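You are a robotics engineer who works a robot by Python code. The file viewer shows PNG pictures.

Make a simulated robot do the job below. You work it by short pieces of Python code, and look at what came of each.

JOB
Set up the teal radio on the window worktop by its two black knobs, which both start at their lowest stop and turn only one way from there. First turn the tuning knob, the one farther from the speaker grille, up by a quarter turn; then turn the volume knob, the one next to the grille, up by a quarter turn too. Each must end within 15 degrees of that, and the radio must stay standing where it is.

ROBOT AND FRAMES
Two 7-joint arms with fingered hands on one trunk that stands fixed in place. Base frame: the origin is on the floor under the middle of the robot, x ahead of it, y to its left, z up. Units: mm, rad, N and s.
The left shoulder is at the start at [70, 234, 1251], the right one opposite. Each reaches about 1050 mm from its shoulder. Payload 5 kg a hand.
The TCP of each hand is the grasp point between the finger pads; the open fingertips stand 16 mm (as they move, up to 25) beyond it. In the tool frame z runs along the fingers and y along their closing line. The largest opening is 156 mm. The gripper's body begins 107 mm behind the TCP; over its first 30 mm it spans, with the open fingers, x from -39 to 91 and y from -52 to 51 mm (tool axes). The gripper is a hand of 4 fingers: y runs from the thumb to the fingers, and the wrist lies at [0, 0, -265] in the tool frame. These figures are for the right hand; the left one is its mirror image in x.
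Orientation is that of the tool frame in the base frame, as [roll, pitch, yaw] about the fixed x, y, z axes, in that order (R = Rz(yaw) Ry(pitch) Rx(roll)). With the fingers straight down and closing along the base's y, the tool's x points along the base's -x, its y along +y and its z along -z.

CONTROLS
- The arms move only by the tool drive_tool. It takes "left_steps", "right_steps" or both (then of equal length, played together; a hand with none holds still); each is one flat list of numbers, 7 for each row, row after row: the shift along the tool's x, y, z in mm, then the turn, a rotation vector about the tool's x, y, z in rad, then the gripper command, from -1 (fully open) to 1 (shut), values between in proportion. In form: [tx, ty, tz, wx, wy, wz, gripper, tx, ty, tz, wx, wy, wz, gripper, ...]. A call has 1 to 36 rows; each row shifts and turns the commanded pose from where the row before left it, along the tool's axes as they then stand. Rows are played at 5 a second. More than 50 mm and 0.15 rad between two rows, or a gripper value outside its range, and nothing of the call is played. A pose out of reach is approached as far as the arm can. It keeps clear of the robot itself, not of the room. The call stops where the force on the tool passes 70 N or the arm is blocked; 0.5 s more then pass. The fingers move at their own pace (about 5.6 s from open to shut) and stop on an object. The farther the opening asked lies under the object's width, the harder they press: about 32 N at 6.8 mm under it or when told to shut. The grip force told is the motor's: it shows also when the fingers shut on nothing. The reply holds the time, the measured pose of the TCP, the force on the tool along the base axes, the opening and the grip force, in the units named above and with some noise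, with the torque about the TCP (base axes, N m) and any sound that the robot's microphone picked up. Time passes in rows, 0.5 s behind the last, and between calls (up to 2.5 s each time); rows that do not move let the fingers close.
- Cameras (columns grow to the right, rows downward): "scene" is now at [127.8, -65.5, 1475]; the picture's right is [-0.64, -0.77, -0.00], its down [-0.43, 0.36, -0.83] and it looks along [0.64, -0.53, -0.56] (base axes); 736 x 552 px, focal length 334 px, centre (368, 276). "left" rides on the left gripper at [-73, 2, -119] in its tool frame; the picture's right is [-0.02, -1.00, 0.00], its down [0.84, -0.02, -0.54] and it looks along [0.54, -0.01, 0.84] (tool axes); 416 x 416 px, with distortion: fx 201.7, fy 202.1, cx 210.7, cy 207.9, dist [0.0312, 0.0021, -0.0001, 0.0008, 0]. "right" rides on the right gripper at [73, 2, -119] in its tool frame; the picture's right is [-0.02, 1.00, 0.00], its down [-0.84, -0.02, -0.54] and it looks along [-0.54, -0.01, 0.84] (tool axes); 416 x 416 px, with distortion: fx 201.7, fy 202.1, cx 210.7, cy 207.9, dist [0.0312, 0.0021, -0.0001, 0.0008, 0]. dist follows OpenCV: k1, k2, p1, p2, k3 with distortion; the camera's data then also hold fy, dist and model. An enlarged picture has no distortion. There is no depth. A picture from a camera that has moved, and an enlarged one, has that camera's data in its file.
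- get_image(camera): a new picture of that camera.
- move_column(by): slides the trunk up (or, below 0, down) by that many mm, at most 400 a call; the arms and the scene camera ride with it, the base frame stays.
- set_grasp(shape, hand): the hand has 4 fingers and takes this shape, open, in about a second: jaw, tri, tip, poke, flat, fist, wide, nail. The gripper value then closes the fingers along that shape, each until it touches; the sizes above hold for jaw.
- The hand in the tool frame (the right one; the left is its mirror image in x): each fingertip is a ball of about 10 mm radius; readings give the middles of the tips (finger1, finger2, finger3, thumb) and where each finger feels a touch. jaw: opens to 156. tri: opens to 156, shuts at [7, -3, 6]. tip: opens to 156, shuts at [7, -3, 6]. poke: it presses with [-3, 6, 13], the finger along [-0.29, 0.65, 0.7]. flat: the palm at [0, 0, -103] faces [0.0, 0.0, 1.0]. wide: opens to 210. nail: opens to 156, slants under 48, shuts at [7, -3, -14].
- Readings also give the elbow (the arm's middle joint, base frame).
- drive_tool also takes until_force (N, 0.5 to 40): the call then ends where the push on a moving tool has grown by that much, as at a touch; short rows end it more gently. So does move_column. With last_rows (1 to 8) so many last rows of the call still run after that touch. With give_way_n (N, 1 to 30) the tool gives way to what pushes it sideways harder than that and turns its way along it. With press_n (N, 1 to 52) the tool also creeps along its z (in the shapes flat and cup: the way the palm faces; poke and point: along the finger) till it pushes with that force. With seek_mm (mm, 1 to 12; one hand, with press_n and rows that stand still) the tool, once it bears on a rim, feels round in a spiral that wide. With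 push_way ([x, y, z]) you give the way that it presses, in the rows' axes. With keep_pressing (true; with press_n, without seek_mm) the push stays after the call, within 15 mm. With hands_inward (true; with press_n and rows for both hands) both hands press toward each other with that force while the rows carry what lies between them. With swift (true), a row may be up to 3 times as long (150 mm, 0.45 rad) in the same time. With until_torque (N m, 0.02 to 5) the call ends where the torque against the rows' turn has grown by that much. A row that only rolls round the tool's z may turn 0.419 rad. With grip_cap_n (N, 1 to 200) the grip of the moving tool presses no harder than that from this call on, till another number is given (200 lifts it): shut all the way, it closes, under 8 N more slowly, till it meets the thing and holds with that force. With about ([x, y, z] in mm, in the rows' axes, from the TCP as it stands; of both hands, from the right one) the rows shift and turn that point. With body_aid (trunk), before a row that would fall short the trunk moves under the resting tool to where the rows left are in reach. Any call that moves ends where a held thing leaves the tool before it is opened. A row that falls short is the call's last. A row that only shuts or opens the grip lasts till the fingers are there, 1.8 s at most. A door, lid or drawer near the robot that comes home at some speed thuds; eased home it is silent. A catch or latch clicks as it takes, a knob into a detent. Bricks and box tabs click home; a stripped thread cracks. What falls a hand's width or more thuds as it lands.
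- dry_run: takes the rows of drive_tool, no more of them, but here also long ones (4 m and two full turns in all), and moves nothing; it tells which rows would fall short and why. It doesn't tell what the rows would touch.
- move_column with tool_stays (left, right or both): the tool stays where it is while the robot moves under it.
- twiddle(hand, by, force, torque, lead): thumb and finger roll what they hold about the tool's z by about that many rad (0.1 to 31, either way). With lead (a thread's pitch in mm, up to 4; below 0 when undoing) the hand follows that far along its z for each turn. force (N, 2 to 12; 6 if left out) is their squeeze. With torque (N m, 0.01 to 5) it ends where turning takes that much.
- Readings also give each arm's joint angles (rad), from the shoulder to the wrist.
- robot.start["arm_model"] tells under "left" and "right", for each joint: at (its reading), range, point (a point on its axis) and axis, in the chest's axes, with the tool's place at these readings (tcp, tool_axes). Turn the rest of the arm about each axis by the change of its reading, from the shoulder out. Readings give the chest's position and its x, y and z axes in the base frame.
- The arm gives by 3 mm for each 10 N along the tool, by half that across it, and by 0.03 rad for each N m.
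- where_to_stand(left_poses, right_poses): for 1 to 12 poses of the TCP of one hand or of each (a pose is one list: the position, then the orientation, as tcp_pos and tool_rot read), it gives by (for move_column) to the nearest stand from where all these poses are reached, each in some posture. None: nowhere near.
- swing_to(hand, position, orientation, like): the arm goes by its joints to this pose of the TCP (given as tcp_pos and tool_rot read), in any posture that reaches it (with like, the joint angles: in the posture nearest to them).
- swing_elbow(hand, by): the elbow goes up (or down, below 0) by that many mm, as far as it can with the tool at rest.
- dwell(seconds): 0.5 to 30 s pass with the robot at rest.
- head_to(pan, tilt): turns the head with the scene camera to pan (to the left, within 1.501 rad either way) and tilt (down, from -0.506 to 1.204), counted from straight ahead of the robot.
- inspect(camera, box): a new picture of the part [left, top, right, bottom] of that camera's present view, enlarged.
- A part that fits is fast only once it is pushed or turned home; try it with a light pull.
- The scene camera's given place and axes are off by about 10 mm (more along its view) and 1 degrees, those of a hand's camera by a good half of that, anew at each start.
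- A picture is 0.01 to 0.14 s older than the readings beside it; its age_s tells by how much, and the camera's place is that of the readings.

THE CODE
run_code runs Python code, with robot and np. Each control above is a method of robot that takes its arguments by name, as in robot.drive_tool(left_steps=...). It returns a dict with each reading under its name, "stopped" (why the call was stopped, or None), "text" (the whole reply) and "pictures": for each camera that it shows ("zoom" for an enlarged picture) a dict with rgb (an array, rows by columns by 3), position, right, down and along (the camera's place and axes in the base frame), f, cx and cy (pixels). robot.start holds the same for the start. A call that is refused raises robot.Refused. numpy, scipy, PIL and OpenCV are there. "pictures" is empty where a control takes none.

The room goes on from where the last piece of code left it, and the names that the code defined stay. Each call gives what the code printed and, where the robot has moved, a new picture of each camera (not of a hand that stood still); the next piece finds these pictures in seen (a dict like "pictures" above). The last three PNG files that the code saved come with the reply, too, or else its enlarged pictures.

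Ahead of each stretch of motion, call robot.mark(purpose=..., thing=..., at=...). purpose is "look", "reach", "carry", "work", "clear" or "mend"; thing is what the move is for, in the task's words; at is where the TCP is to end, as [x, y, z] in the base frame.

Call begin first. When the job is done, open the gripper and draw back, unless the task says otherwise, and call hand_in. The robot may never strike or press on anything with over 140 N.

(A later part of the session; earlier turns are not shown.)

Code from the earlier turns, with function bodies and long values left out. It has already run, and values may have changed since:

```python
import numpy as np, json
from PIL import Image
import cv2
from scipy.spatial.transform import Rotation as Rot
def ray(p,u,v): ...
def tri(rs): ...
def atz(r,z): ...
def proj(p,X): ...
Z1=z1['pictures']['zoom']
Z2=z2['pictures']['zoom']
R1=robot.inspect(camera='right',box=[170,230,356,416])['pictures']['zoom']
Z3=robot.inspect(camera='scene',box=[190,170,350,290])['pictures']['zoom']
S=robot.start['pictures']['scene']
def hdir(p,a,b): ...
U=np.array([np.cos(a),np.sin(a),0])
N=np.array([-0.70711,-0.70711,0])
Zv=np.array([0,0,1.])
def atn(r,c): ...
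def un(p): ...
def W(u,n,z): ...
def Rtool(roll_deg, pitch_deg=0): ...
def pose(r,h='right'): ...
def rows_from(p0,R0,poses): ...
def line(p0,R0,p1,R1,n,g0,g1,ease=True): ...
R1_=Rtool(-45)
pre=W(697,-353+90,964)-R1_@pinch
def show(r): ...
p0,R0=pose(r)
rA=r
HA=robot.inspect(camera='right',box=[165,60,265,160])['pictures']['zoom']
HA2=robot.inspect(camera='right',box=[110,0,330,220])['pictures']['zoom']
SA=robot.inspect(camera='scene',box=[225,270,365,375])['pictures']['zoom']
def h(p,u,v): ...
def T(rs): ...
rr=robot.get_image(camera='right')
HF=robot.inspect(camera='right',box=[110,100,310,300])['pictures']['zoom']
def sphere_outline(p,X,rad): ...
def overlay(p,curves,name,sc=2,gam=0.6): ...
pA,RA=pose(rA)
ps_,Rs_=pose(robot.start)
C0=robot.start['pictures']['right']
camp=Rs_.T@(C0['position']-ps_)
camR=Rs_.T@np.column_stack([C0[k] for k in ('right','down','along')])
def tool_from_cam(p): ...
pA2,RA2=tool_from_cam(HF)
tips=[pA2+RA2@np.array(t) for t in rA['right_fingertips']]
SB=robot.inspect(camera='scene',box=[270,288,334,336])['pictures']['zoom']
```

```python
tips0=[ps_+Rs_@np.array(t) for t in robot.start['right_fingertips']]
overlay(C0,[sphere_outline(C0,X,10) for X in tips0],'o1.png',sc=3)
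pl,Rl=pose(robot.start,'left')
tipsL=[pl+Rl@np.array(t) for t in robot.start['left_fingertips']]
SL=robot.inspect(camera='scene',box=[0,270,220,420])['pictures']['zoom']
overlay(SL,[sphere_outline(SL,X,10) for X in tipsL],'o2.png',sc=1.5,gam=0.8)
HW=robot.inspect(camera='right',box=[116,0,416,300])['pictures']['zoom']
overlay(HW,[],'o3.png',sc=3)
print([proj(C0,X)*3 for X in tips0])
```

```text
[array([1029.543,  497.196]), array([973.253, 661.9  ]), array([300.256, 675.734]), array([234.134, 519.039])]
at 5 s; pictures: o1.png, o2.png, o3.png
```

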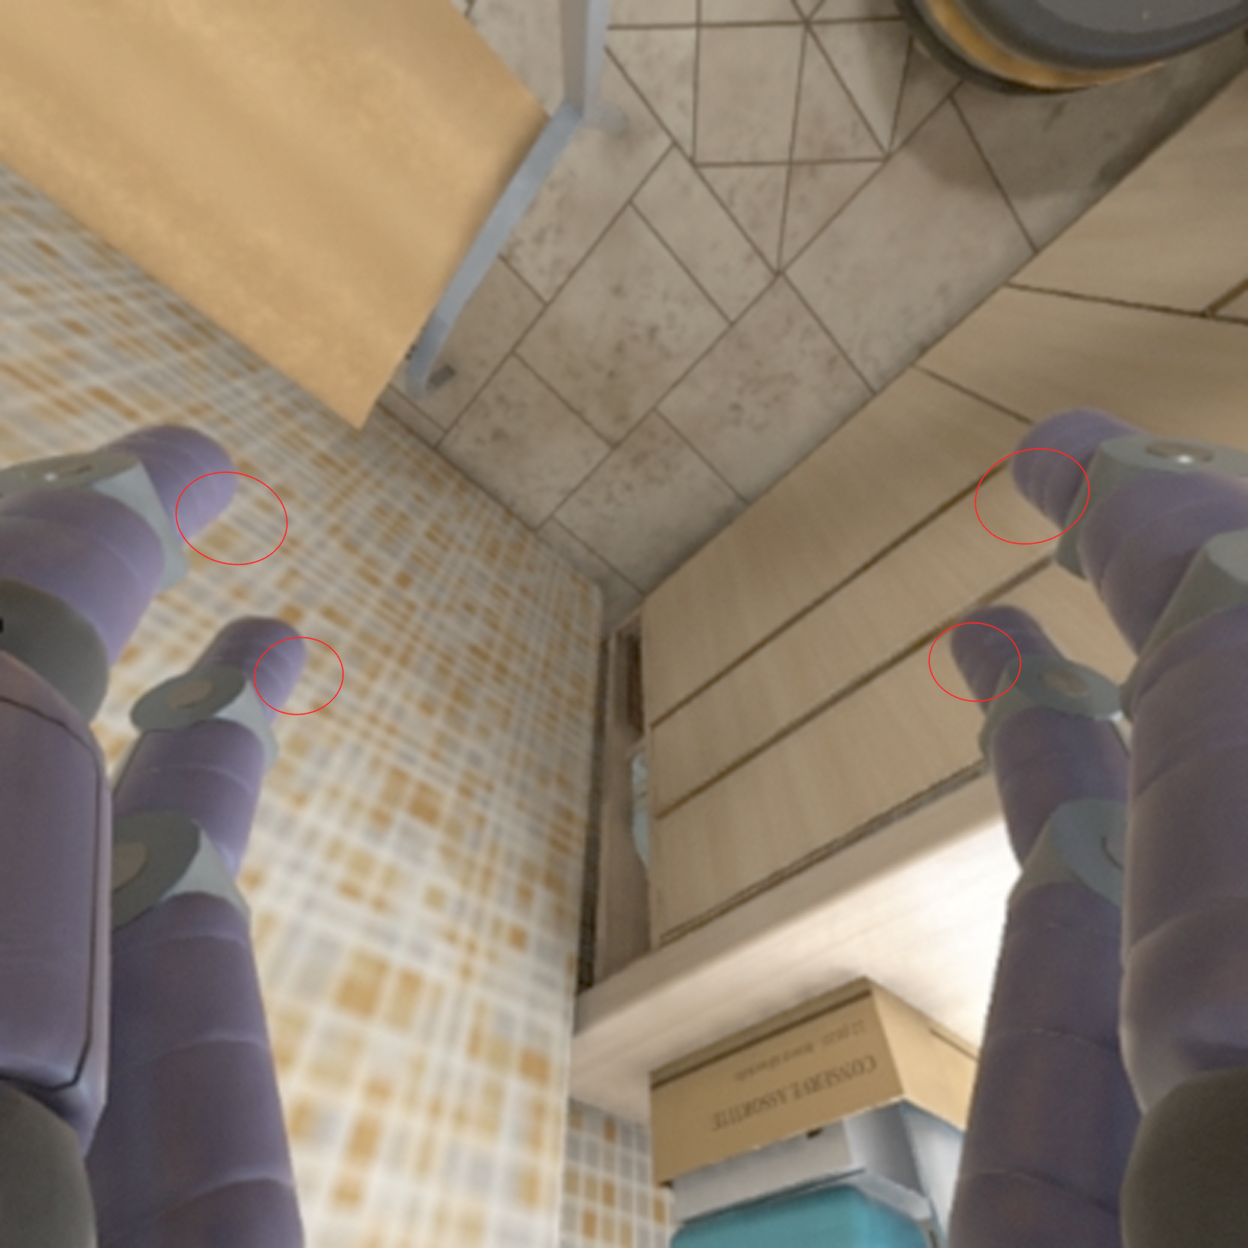

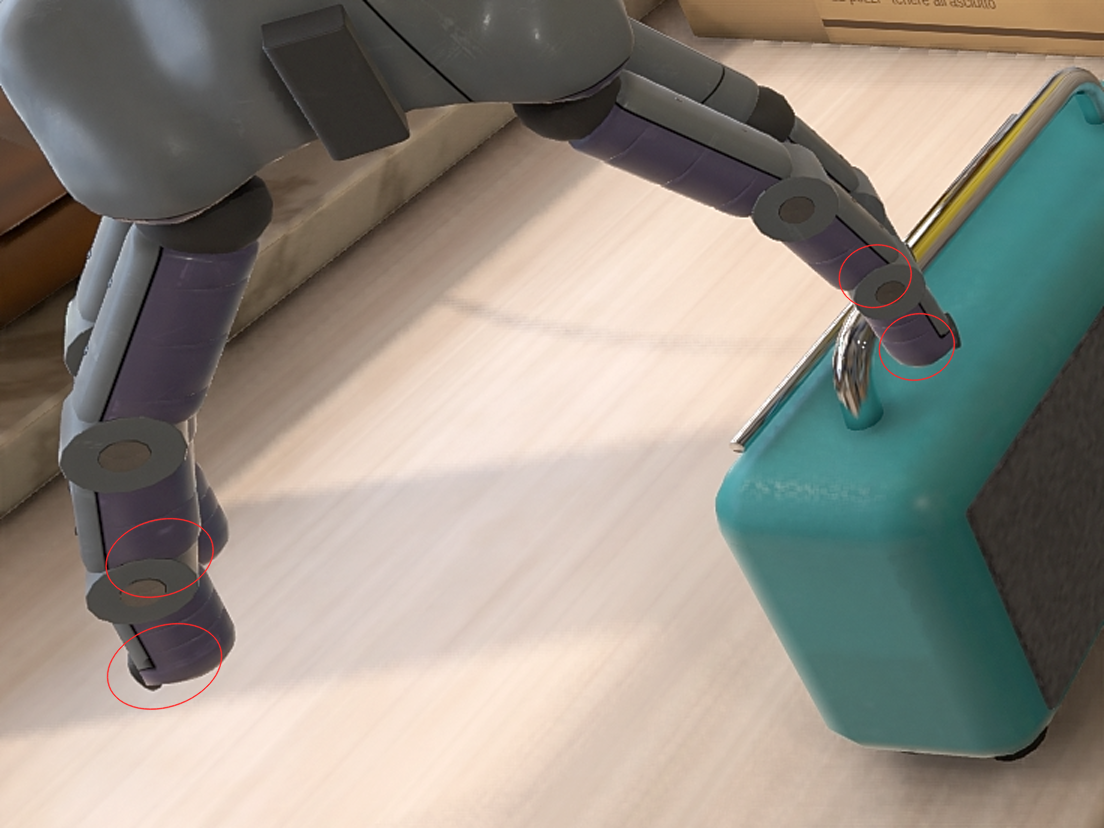

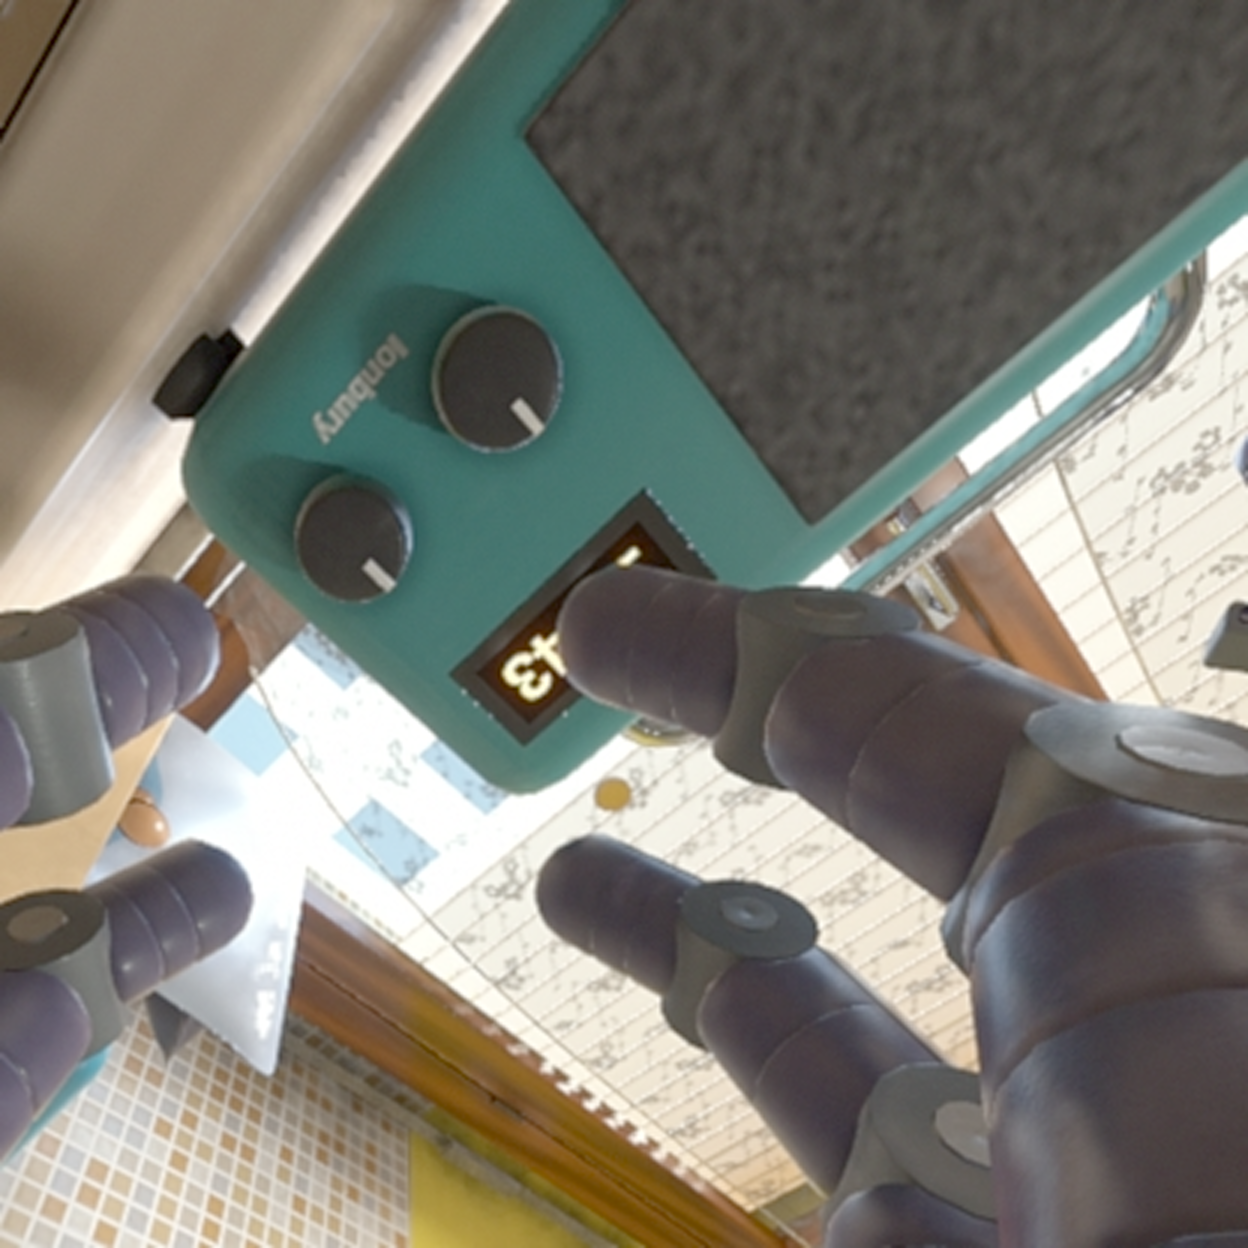

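```python
from scipy.optimize import least_squares
def corr(p,c):
    Rc=np.column_stack([p[k] for k in ('right','down','along')])
    q=dict(p);q['position']=p['position']+Rc@c[:3]
    Rn=Rc@Rot.from_rotvec(c[3:6]).as_matrix()
    q['right'],q['down'],q['along']=Rn.T
    return q
camp=np.array([73.,2.,-119.])
camR=Rot.from_matrix(np.array([[-0.024,-0.839,-0.544],[1,-0.0205,-0.0135],[0,-0.544,0.839]])).as_matrix()
pA2,RA2=tool_from_cam(HF);pS2,RS2=tool_from_cam(C0);print(pA2,pS2)
def tipsT(gap):
    y=gap/2+10
    return np.array([[22,y,6],[-22,y,6],[-22,-y,6],[22,-y,6.]])
names=['yaw','uT','nF','zK','du','hk','rT','rV','mk','gR','gB','gT','gL','dL','dR','dB','dT']
x0r=np.array([0,697,-353,960,-47,17,13,13.5,9,-80,-30,75,-210,-58,10,38,68.])
def radio(x):
    d=dict(zip(names,x));Rz=Rot.from_rotvec([0,0,d['yaw']]).as_matrix()
    u=Rz@U;n=Rz@N;o=W(d['uT'],d['nF'],d['zK'])
    P=lambda a,b,c:o+a*u+b*n+c*Zv
    h_=-d['hk']
    return dict(T=P(0,0,0),V=P(d['du'],0,0),mT=P(0,0.3,d['mk']),mV=P(d['du'],0.3,d['mk']*d['rV']/d['rT']),gBR=P(d['gR'],h_+1,d['gB']),gTR=P(d['gR'],h_+1,d['gT']),gBL=P(d['gL'],h_+1,d['gB']),gTL=P(d['gL'],h_+1,d['gT']),
      dBL=P(d['dL'],h_+1,d['dB']),dBR=P(d['dR'],h_+1,d['dB']),dTR=P(d['dR'],h_+1,d['dT']),dTL=P(d['dL'],h_+1,d['dT']),u=u,n=n,d=d)
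# observations: (cam kind, picture, target, pixel, sigma px)
obs=[]
tA=[pA2+RA2@t for t in tipsT(48.4)];tS=[pS2+RS2@t for t in tipsT(156)]
for X,px in zip(tA,[(636,228),(606,480),(220,486),(176,232)]):obs.append(('h',HF,X,np.array(px)/2,2.5))
for X,px in zip(tS,[(1074,456),(999,646),(258,658),(176,472)]):obs.append(('h',C0,X,np.array(px)/3,1.8))
for X,px in zip(tA[:3],[(290,627),(325,281),(475,335)]):obs.append(('s',SB,X,np.array(px)/1.5,6))
pp=[proj(SL,X)*1.5 for X in tipsL]
for px in [(921,335),(178,646)]:
    i=np.argmin([np.linalg.norm(p-px) for p in pp]);obs.append(('s',SL,tipsL[i],np.array(px)/1.5,5))
for nm,p,px in [('mT',HA,(337,672)),('mV',HA,(628,361)),('gBR',HA2,(493,133)),('gTR',HA2,(746,479)),('dBL',HA2,(600,447)),('dBR',HA2,(425,612)),('dTR',HA2,(492,676))]:
    obs.append(('h',p,nm,np.array(px)/2,1.2))
for nm,p,px,s in [('mT',Z2,(452,286),2),('mV',Z2,(391,395),2),('gBR',Z1,(467,316),3),('gTR',Z2,(224,270),3),('gTL',Z1,(310,361),2),('dBL',Z2,(291,322),3),('dBR',Z2,(385,171),3),('dTR',Z2,(363,86),3),('dTL',Z2,(268,234),3)]:
    obs.append(('s',p,nm,np.array(px,float),s))
pairs=[((Z3,304,485),(R1,266,217)),((Z3,279,369),(R1,294,304)),((Z3,427,298),(R1,105,288)),((Z3,414,198),(R1,106,368)),((S,445,364),(C0,360/3,430/3))]
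circ=[('h',HA,'T',np.array([(175,600),(285,723),(200,677),(362,697),(285,495),(205,525)])/2),('h',HA,'V',np.array([(693,282),(562,429),(657,385),(660,195),(452,290),(575,155)])/2),
      ('s',Z2,'T',np.array([(468,300),(462,335),(462,275)]))
      ,('s',Z2,'V',np.array([(410,410),(403,443),(404,382)]))]
def resid(x):
    c={'h':x[:6],'s':x[6:12]};m=radio(x[12:]);res=[]
    for k,p,X,px,s in obs:
        if isinstance(X,str):X=m[X]
        res+=list((proj(corr(p,c[k]),X)-px)/s)
    for (a,b) in pairs:
        o1,d1=ray(corr(a[0],c['s']),*a[1:]);o2,d2=ray(corr(b[0],c['h']),*b[1:]);nn=np.cross(d1,d2)
        res.append((o2-o1)@nn/np.linalg.norm(nn)/3)
    for k,p,nm,pts in circ:
        q=corr(p,c[k])
        for px in pts:
            o,d=ray(q,*px);C=m[nm]-0.7*m['n'];X=o+d*((C-o)@m['n'])/(d@m['n'])
            res.append((np.linalg.norm(X-C)-m['d']['r'+nm])/(0.3 if k=='h' else 1.0))
    res+=list(x[:3]/[5,5,8])+list(x[3:6]/0.01)+list(x[6:9]/[8,8,14])+list(x[9:12]/0.017)
    return np.array(res)
x0=np.r_[np.zeros(12),x0r]
sol=least_squares(resid,x0,x_scale='jac');X_=sol.x
sd=np.sqrt(np.diag(np.linalg.inv(sol.jac.T@sol.jac)))
print('hand',X_[:6],sd[:6]);print('scene',X_[6:12],sd[6:12])
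for n_,v,s in zip(names,X_[12:],sd[12:]):print(n_,round(v,3),round(s,3))
print(np.round(sol.fun,1))
cH,cS=X_[:6],X_[6:12];M=radio(X_[12:])
print('box bottom',[un(tri([ray(corr(a[0],cS),*a[1:]),ray(corr(b[0],cH),*b[1:])])[0]) for a,b in pairs])
nb=M['d']['nF']-M['d']['hk']
print('foot bottom',[un(atn(ray(corr(HA2,cH),180/2,336/2),nb-k)) for k in (4,10,16)])
```

```text
[ 677.998 -313.565  971.966] [ 482.83  -560.991 1081.341]
hand [ 0.758  5.636 10.962 -0.003  0.005 -0.007] [0.958 0.724 0.629 0.005 0.006 0.004]
scene [ 3.116  3.064 -6.738 -0.002  0.001 -0.003] [4.078 4.14  2.156 0.004 0.005 0.007]
yaw 0.006 0.007
uT 698.475 0.642
nF -353.112 0.781
zK 955.489 0.525
du -46.527 0.302
hk 16.665 0.576
rT 13.238 0.144
rV 13.073 0.138
mk 8.995 0.226
gR -79.456 0.494
gB -26.727 0.532
gT 80.137 0.686
gL -209.718 1.436
dL -56.248 0.576
dR 9.583 0.568
dB 43.518 0.476
dT 74.104 0.635
[ 1.6 -0.1  1.  -0.3 -1.2 -0.5 -1.5  0.6 -0.5  0.4 -0.  -0.6  0.2 -1.
  0.6  0.   0.5 -0.3  0.6 -0.2 -0.2  0.  -0.5 -0.9 -0.2 -1.1  1.  -1.1
 -0.4  0.1 -0.7  0.6  0.9  0.7 -0.2 -0.2  0.1  0.3  0.   0.1 -1.9  0.1
 -1.4  0.1 -0.8  0.5 -0.2  1.2  0.3  0.2  0.3 -0.1 -0.1  0.1  0.1  0.2
 -0.5  0.  -0.2 -0.  -0.1  0.7  0.5 -0.1 -0.6 -0.8  0.7  0.3  1.   0.1
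  0.2  0.5 -0.5  0.2  0.1 -0.2 -0.1 -1.3 -0.3 -0.7 -1.2  0.2  1.1  1.4
 -0.3  0.5 -0.7  0.4  0.4 -0.5 -0.1  0.  -0.2]
box bottom [array([ 958.752, -460.684,  898.81 ]), array([ 956.782, -459.244,  989.995]), array([1241.547, -462.472,  897.082]), array([1238.796, -459.1  ,  988.161]), array([1084.309,  192.023,  422.513])]
foot bottom [array([ 700.947, -373.777,  901.042]), array([ 702.136, -379.777,  900.275]), array([ 703.326, -385.777,  899.507])]
at 5 s; pictures: none, as the robot has not moved
```

```python
def in_tool(p,px,xplane,pT,RT):
    o,d=ray(corr(p,cH),*px);o=RT.T@(o-pT);d=RT.T@d
    return o+d*(xplane-o[0])/d[0]
for px,xp in [((830,607),32.5),((1185,752),33),((748,912),-11.5),((975,1130),-11),((35,922),-11.5),((683,905),-11.5),((817,930),-11.5)]:
    print(in_tool(HW,np.array(px)/3,xp,pA2,RA2))
for px,xp in [((1065,685),-11.5),((190,697),-11.5),((120,865),-11)]:
    print('open',in_tool(C0,np.array(px)/3,xp,pS2,RS2))
# worktop's lower front edge from both cameras (n,z)
def nz(r):
    o,d=r;return np.array([o@N,o[2]]),np.array([d@N,d[2]])
def x2(a,b):
    t=np.linalg.solve(np.column_stack([a[1],-b[1]]),b[0]-a[0]);return a[0]+t[0]*a[1]
sR=nz(ray(corr(SB,cS),252/1.5,318/1.5))
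print('lower edge',x2(sR,nz(ray(corr(HA2,cH),70/2,90/2))),x2(sR,nz(ray(corr(R1,cH),240,131))))
print('bright edge',[un(atz(ray(corr(SB,cS),u/1.5,v/1.5),900)) for u,v in [(140,300),(190,300)]])
```

```text
[ 32.5    49.706 -17.547]
[ 33.     60.162 -55.15 ]
[-11.5    50.385 -15.146]
[-11.     60.742 -53.646]
[-11.5   -50.625 -15.306]
[-11.5    41.735 -13.286]
[-11.5    58.369 -19.433]
open [-11.5    82.376 -22.727]
open [-11.5   -82.245 -22.989]
open [-11.    -69.109 -59.387]
lower edge [-344.978  864.195] [-345.781  862.579]
bright edge [array([ 820.015, -346.147,  900.   ]), array([ 820.733, -338.263,  900.   ])]
at 5 s; pictures: none, as the robot has not moved
```

```python
def finger_pts(gap,sx,sy):
    y=gap/2+10
    dj=np.interp(gap,[0,48,156],[31,50.4,83]);dz=np.interp(gap,[0,48,156],[-11,-15.3,-22])
    mj=np.interp(gap,[0,48,156],[52,60.5,69]);mz=np.interp(gap,[0,48,156],[-45,-54,-59])
    k=np.array([[22*sx,y*sy,6],[22*sx,dj*sy,dz],[22*sx,mj*sy,mz],[22*sx,40*sy,-110]])
    return np.vstack([np.linspace(k[i],k[i+1],12) for i in range(3)])
def grip_pose(K,side,roll,tilt,depth=4.5):
    # side=+1: finger1/thumb pinch (x=+22); -1: finger2/finger3. tilt draws the idle pair back.
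    Rz=Rot.from_rotvec([0,0,M['d']['yaw']*0.5]).as_matrix()
    R=Rz@Rtool(roll)@Rot.from_rotvec([0,-side*np.radians(tilt),0]).as_matrix()
    return K-depth*(Rz@N)-R@np.array([22.*side,0,6]),R
def clear(p,R,gap,Kother):
    P=np.vstack([finger_pts(gap,sx,sy) for sx in (1,-1) for sy in (1,-1)])@R.T+p
    n=P@N;z=P[:,2];u=P@U
    top=np.hypot(np.maximum(n+345,0),np.maximum(z-900,0)).min()-10
    rr=np.hypot(u-Kother@U,z-Kother[2])
    kn=np.hypot(np.maximum(rr-13.2,0),np.maximum(n-Kother@N,0)).min()-10
    return top,kn,(n.min()-10)-(Kother@N-16.7)
KT,KV=M['T'],M['V']
for tilt in (0,10,15,20,25,30):
    for st in (-45,-50,-55,-60):
        a=clear(*grip_pose(KT,1,st,tilt),38,KV);b=clear(*grip_pose(KT,1,st+90,tilt),36,KV)
        print(tilt,st,'start knob clr %.1f'%a[1],'end top clr %.1f knob %.1f face %.1f'%b)
```

```text
0 -45 start knob clr 9.7 end top clr -10.0 knob 9.7 face 1.8
0 -50 start knob clr 6.8 end top clr -10.0 knob 12.4 face 1.8
0 -55 start knob clr 3.9 end top clr -10.0 knob 14.9 face 1.8
0 -60 start knob clr 0.9 end top clr -9.8 knob 17.4 face 1.8
10 -45 start knob clr 8.7 end top clr -7.6 knob 8.6 face 1.9
10 -50 start knob clr 5.6 end top clr -6.9 knob 11.6 face 1.9
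10 -55 start knob clr 2.6 end top clr -6.1 knob 14.5 face 1.9
10 -60 start knob clr -0.3 end top clr -4.8 knob 17.2 face 1.9
15 -45 start knob clr 8.0 end top clr -5.3 knob 8.0 face 1.9
15 -50 start knob clr 5.0 end top clr -4.6 knob 11.0 face 1.9
15 -55 start knob clr 1.9 end top clr -3.5 knob 13.9 face 1.9
15 -60 start knob clr -1.0 end top clr -2.3 knob 16.8 face 1.9
20 -45 start knob clr 7.3 end top clr -3.1 knob 7.2 face 1.9
20 -50 start knob clr 4.2 end top clr -2.2 knob 10.3 face 1.9
20 -55 start knob clr 1.1 end top clr -1.1 knob 13.3 face 1.9
20 -60 start knob clr -1.8 end top clr 0.3 knob 16.3 face 1.9
25 -45 start knob clr 6.5 end top clr -0.4 knob 6.3 face 1.9
25 -50 start knob clr 3.3 end top clr 0.3 knob 9.5 face 1.9
25 -55 start knob clr 0.3 end top clr 1.4 knob 12.6 face 1.9
25 -60 start knob clr -2.5 end top clr 2.8 knob 15.6 face 1.9
30 -45 start knob clr 5.5 end top clr 2.8 knob 5.4 face 1.9
30 -50 start knob clr 2.4 end top clr 3.4 knob 8.5 face 1.9
30 -55 start knob clr -0.6 end top clr 4.2 knob 11.7 face 1.9
30 -60 start knob clr -3.3 end top clr 5.3 knob 14.9 face 1.9
at 5 s; pictures: none, as the robot has not moved
```

```python
for tilt in (33,36,40,44):
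    for st in (-42,-45,-48):
        out=[]
        for K,Ko in ((KT,KV),(KV,KT)):
            c=np.array([clear(*grip_pose(K,-1,st+a,tilt),36 if a in(0,90) else 26,Ko) for a in range(0,91,10)])
            out.append((c[:,0].min().round(1),int(c[:,0].argmin()),c[:,1].min().round(1),int(c[:,1].argmin())))
        print(tilt,st,np.array(out).ravel())
AM=robot.start['arm_model']['right']
def fk(q):
    R=np.eye(3);t=np.zeros(3);pts=[]
    for i in range(7):
        a=np.array(AM['axis'][i]);a/=np.linalg.norm(a);p=np.array(AM['point'][i])
        pts.append(R@p+t)
        Ri=Rot.from_rotvec(a*(q[i]-AM['at'][i])).as_matrix()
        t=t+R@(p-Ri@p);R=R@Ri
    ch=np.array([0.3,-0.1,1250.1])
    return R@np.array(AM['tcp'])+t+ch,R@np.array(AM['tool_axes']).T,np.array(pts)+ch
def ik(q,p,R):
    q=np.array(q,float)
    def e(q):
        a,B,_=fk(q);return np.r_[(p-a)/300,Rot.from_matrix(R@B.T).as_rotvec()]
    for _ in range(30):
        e0=e(q);J=np.column_stack([(e0-e(q+1e-5*np.eye(7)[i]))/1e-5 for i in range(7)])
        q+=np.linalg.pinv(J)@e0
        if np.linalg.norm(e0)<1e-5:break
    return q
q=np.array(rA['right_joint angles']);print(fk(q)[0])
TILT=38
pg,Rg=grip_pose(KT,-1,-45,TILT)
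path=line(pA2,RA2,pg+30*N,Rg,8,.5,.5)+[(pg,Rg,.5)]+[(*grip_pose(KT,-1,-45+a,TILT),.5) for a in range(15,91,15)]
for p,R,_ in path:
    q=ik(q,p,R);print(q,fk(q)[2][3].round(),fk(q)[2][5].round())
print(robot.dry_run(right_steps=rows_from(pre,R1_,path))['text'])
```

```text
33 -42 [2.6 6.  8.6 9.  2.8 6.  3.1 9. ]
33 -45 [2.6 6.  9.3 3.  2.7 6.  4.9 0. ]
33 -48 [2.7 6.  8.6 0.  2.8 6.  3.1 0. ]
36 -42 [2.  6.  8.6 9.  2.2 6.  2.4 9. ]
36 -45 [ 2.1  6.  10.1  0.   2.2  6.   4.3  0. ]
36 -48 [2.1 7.  8.6 0.  2.3 7.  2.4 0. ]
40 -42 [1.  6.  8.6 9.  1.2 6.  1.5 9. ]
40 -45 [ 1.1  7.  10.1  0.   1.2  7.   3.4  0. ]
40 -48 [1.  7.  8.6 0.  1.2 7.  1.5 0. ]
44 -42 [-0.1  6.   8.6  9.   0.1  6.   0.6  9. ]
44 -45 [-0.1  7.  10.1  0.   0.   7.   2.5  0. ]
44 -48 [-0.2  7.   8.6  0.  -0.   7.   0.6  0. ]
[ 677.352 -313.324  971.229]
[ 0.957  1.429 -1.625  1.772  0.66   0.688 -0.263] [ 136. -577. 1202.] [ 501. -504.  981.]
[ 0.998  1.408 -1.644  1.719  0.507  0.69  -0.115] [ 144. -575. 1200.] [ 517. -508.  993.]
[ 1.054  1.377 -1.671  1.649  0.329  0.714  0.059] [ 155. -572. 1198.] [ 536. -510. 1006.]
[ 1.121  1.335 -1.705  1.567  0.156  0.762  0.228] [ 171. -568. 1197.] [ 559. -511. 1020.]
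[ 1.188  1.285 -1.741  1.483  0.011  0.828  0.37 ] [ 189. -561. 1197.] [ 583. -510. 1034.]
[ 1.247  1.231 -1.774  1.402 -0.099  0.899  0.476] [ 208. -554. 1197.] [ 606. -506. 1046.]
[ 1.292  1.181 -1.801  1.333 -0.173  0.965  0.547] [ 225. -546. 1198.] [ 626. -502. 1055.]
[ 1.322  1.142 -1.821  1.282 -0.217  1.013  0.588] [ 238. -540. 1199.] [ 640. -497. 1061.]
[ 1.326  1.072 -1.82   1.232 -0.209  0.999  0.605] [ 258. -527. 1195.] [ 662. -476. 1061.]
[ 1.275  0.994 -1.823  1.097 -0.057  1.173  0.7  ] [ 277. -511. 1179.] [ 679. -493. 1030.]
[ 1.216  0.912 -1.826  0.968  0.091  1.332  0.818] [ 292. -492. 1159.] [ 689. -503.  994.]
[ 1.151  0.834 -1.823  0.856  0.237  1.468  0.958] [ 304. -472. 1137.] [ 693. -507.  955.]
[ 1.086  0.77  -1.81   0.78   0.38   1.565  1.117] [ 310. -455. 1116.] [ 689. -503.  917.]
[ 1.026  0.733 -1.785  0.763  0.517  1.613  1.281] [ 308. -445. 1098.] [ 678. -493.  881.]
[ 0.973  0.731 -1.749  0.819  0.645  1.607  1.435] [ 301. -444. 1086.] [ 662. -476.  850.]
every row is in reach
right fingertips at the last pose, as now bent (base frame): [[726.0, -260.0, 1004.0], [763.0, -258.0, 979.0], [729.0, -225.0, 933.0], [693.0, -227.0, 957.0]]
at 5 s; pictures: scene
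```

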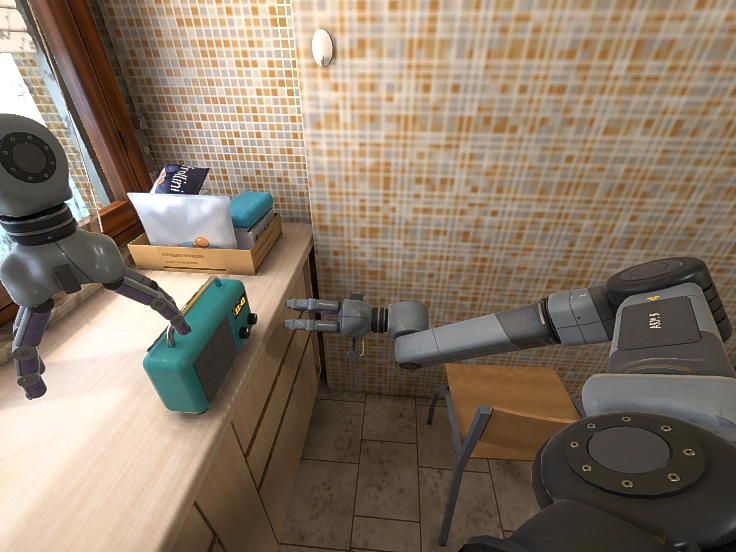

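```python
TILT=32;DEP=4.0
G=lambda gap:1-2*gap/156
pg,Rg=grip_pose(KT,-1,-45,TILT,DEP)
robot.mark(purpose='reach',thing='tuning knob',at=[float(x) for x in pg])
cmd=(pre,R1_)
path=line(*cmd,pg+20*N,Rg,7,G(38),G(38))
print([np.round(clear(p,R,48,KV),1) for p,R,_ in path])
r=robot.drive_tool(right_steps=rows_from(*cmd,path));cmd=path[-1][:2]
show(r);print(un(cmd[0]));rB=r
```

```text
[array([72.1, 75.3, 89. ]), array([63.9, 67.7, 78.3]), array([54.3, 59. , 65.6]), array([44.3, 47.4, 52.4]), array([34.9, 33.9, 39.9]), array([27. , 22.8, 29.5]), array([21.6, 15.3, 22.4])]
stopped None
time 6.4
right_tcp_pos [711.2, -261.4, 944.4]
right_tool_rot [2.054, 0.644, 3.081]
right_wrist_force [0.4, -1.2, 0.1]
right_ft_torque [-0.02, 0.01, 0.04]
right_finger_gap 36.9
right_grip_force 0.1
right_fingertips [[23.1, 28.3, 7.5], [-22.4, 27.0, 6.8], [-22.1, -28.0, 6.6], [21.7, -29.1, 5.4]]
right_joint angles [1.318, 1.169, -1.864, 1.365, -0.073, 0.899, 0.476]
right_elbow [228.1, -543.9, 1198.9]
left_tcp_pos [621.3, -3.4, 1125.3]
chest position [0.3, -0.8, 1250.0]
  * right joints allow a turn about the tool's z of [2.793, -3.665]
tcp u,n,z [ 687.732 -318.058  944.4  ]
[ 687.568 -320.337  944.545]
at 6 s; pictures: scene, right
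```

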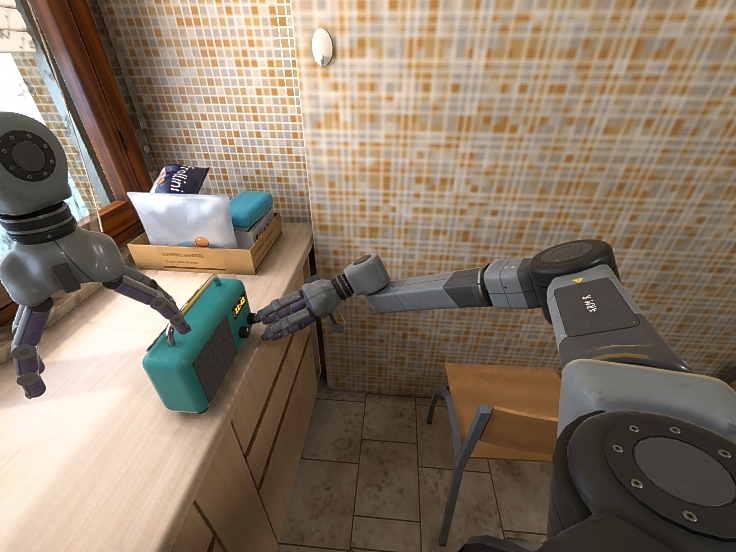

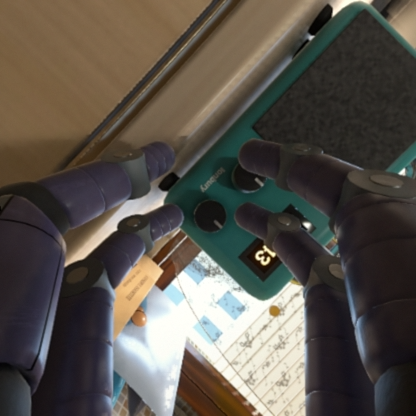

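```python
def circle(p,C,rad,n=None):
    return np.array([proj(p,C+rad*(np.cos(t)*M['u']+np.sin(t)*Zv)) for t in np.linspace(0,2*np.pi,60)])
HB=robot.inspect(camera='right',box=[120,120,300,300])['pictures']['zoom']
HB2=robot.inspect(camera='right',box=[20,20,400,400])['pictures']['zoom']
SC=robot.inspect(camera='scene',box=[215,285,315,360])['pictures']['zoom']
pB,RB=tool_from_cam(HB);print(un(pB),un(cmd[0]),Rot.from_matrix(cmd[1].T@RB).as_rotvec())
tB=[pB+RB@t for t in tipsT(38)]
for p,c,nm,sc in ((HB,cH,'o1.png',3),(HB2,cH,'o2.png',3),(SC,cS,'o3.png',1.5)):
    q_=corr(p,c)
    overlay(p,[sphere_outline(q_,X,10) for X in tB]+[circle(q_,K,13.15) for K in (KT,KV)],nm,sc=sc)
```

```text
[ 687.461 -319.07   942.582] [ 687.568 -320.337  944.545] [-0.003  0.     0.002]
at 6 s; pictures: o1.png, o2.png, o3.png
```

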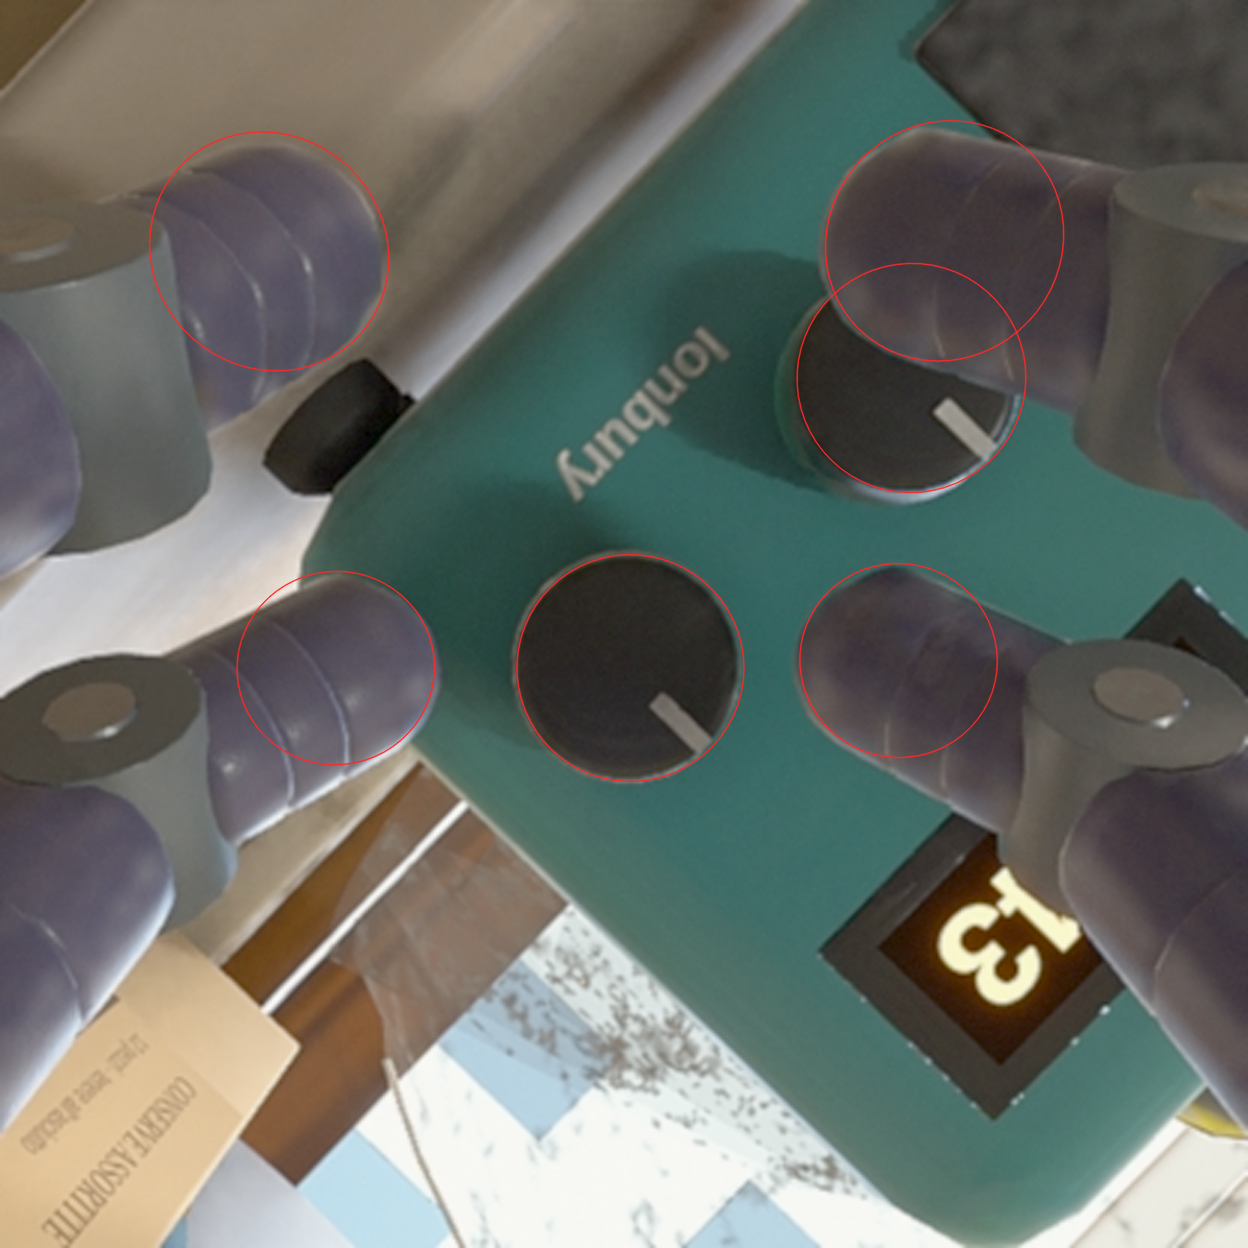

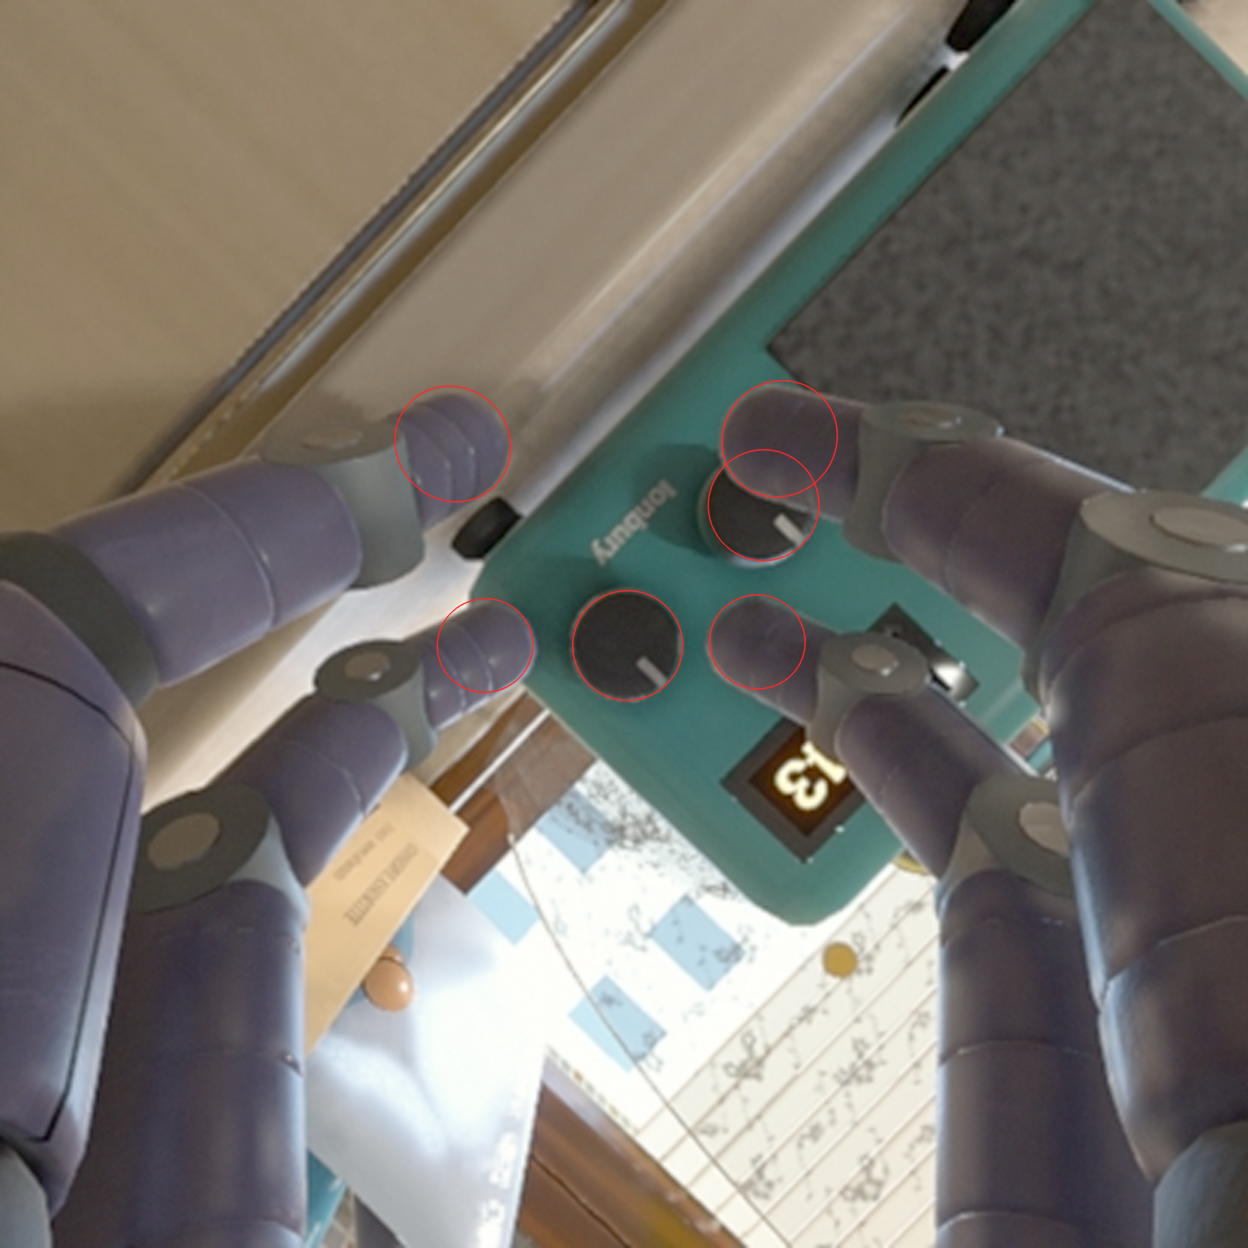

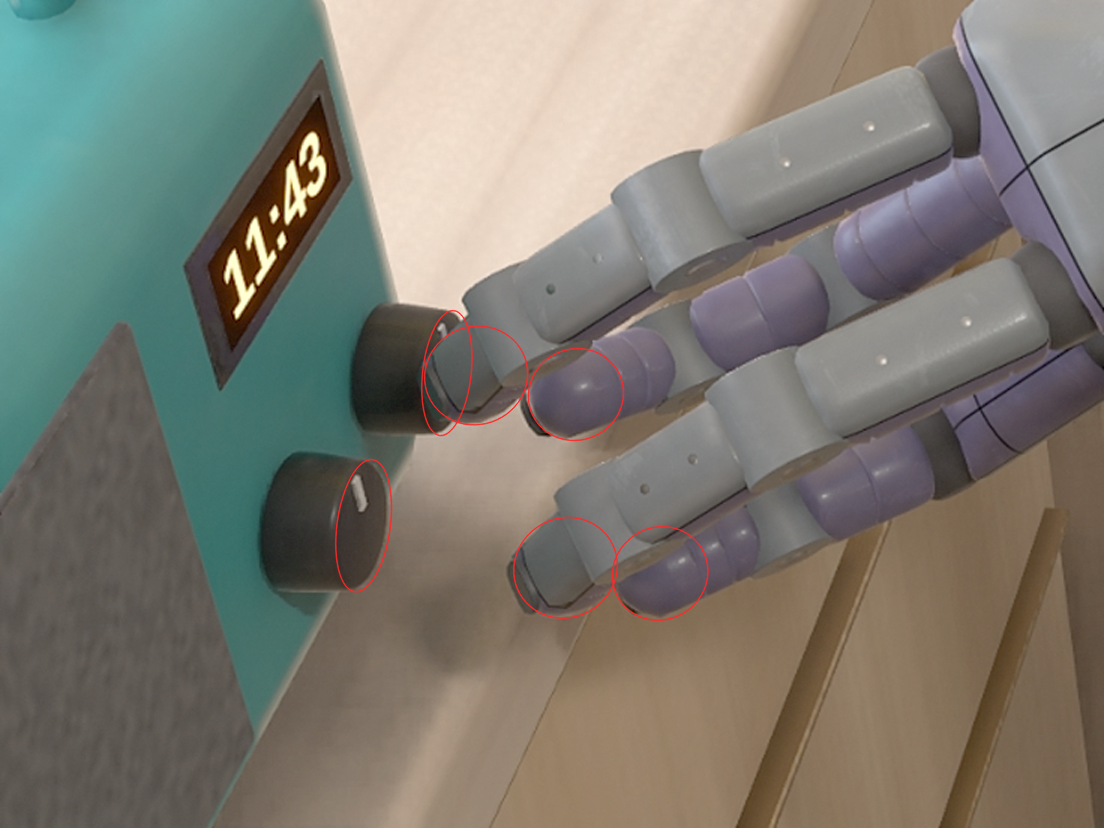

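```python
off=W(-0.4,-0.4,1.2)
pg,Rg=grip_pose(KT+off,-1,-45,TILT,DEP)
path=line(*cmd,pg,Rg,4,G(38),G(38))
r=robot.drive_tool(right_steps=rows_from(*cmd,path),until_force=4);cmd=path[-1][:2]
show(r);print(un(cmd[0]))
if r['stopped'] is None:
    r=robot.drive_tool(right_steps=[0,0,0,0,0,0,G(19)]*2,grip_cap_n=10)
    print(r['text'])
def look():
    global HB,SC,pB,RB
    HB=robot.inspect(camera='right',box=[120,120,300,300])['pictures']['zoom']
    SC=robot.inspect(camera='scene',box=[215,285,315,360])['pictures']['zoom']
    pB,RB=tool_from_cam(HB);print('actual',un(pB),'cmd',un(cmd[0]),Rot.from_matrix(cmd[1].T@RB).as_rotvec())
    tB=[pB+RB@np.array(t) for t in r['right_fingertips']]
    for p,c,nm,sc in ((HB,cH,'o1.png',2),(SC,cS,'o2.png',1.5)):
        q_=corr(p,c)
        overlay(p,[sphere_outline(q_,X,10) for X in tB]+[circle(q_,K,13.15) for K in (KT,KV)],nm,sc=sc)
look()
```

```text
stopped None
time 7.7
right_tcp_pos [725.7, -245.2, 946.1]
right_tool_rot [2.055, 0.641, 3.079]
right_wrist_force [-1.0, 0.1, 0.1]
right_ft_torque [0.01, 0.0, 0.0]
right_finger_gap 36.9
right_grip_force 0.0
right_fingertips [[23.1, 28.3, 7.5], [-22.4, 27.0, 6.8], [-22.0, -28.8, 5.2], [21.7, -29.1, 5.4]]
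right_joint angles [1.319, 1.127, -1.855, 1.34, -0.073, 0.881, 0.494]
right_elbow [243.4, -538.5, 1197.7]
left_tcp_pos [621.2, -3.5, 1125.3]
chest position [0.2, -0.9, 1250.0]
  * right_touch [None, None, [-28.2, -27.3, 18.3], None]
  * right joints allow a turn about the tool's z of [2.793, -3.665]
tcp u,n,z [ 686.53  -339.766  946.1  ]
[ 687.168 -340.737  945.745]
time: 9.3
left_tcp_pos: [621.4, -3.4, 1125.1]
left_tool_rot: [3.141, 0.0, -3.139]
left_wrist_force: [0.2, -0.4, -0.2]
left_mean force: [0.09, 0.13, 0.16]
left_ft_torque: [-0.02, -0.02, -0.02]
left_finger_gap: 156.2
left_grip_force: 0.0
left_shape: jaw
left_fingertips: [[-22.2, 88.3, 5.2], [22.4, 87.6, 5.3], [21.4, -88.5, 5.3], [-22.4, -87.9, 5.6]]
left_joint angles: [1.592, 0.4, -1.274, 1.332, -1.627, 1.873, -0.642]
left_elbow: [404.1, 340.1, 1265.7]
right_tcp_pos: [726.1, -244.4, 944.8]
right_tool_rot: [2.057, 0.641, 3.081]
right_wrist_force: [-1.1, 0.5, -2.2]
right_mean force: [-0.04, -0.18, -0.64]
right_ft_torque: [-0.04, 0.06, -0.02]
right_finger_gap: 21.9
right_grip_force: 9.8
right_shape: tip
right_fingertips: [[22.0, 7.0, 1.7], [-21.9, 19.3, 4.3], [-21.8, -21.9, 6.6], [21.9, -12.6, 3.2]]
right_touch: [-, [-23.0, 12.5, 6.2], [-23.6, -15.3, 5.8], -]
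right_joint angles: [1.321, 1.126, -1.857, 1.339, -0.075, 0.881, 0.496]
right_elbow: [241.1, -538.2, 1194.5]
right joints allow a turn about the tool's z of: [2.793, -3.665]
trunk travel left (down, up): [-637.0, 303.0]
chest position: [0.5, -0.9, 1250.0]
chest axes: [[1.0, 0.0, -0.0004], [0.0, 1.0, 0.0002], [0.0004, -0.0002, 1.0]]
head pan, tilt: [-0.698, 0.588]
actual [ 685.715 -340.143  944.974] cmd [ 687.168 -340.737  945.745] [-0.002 -0.001  0.002]
at 9 s; pictures: scene, right, o1.png, o2.png
```

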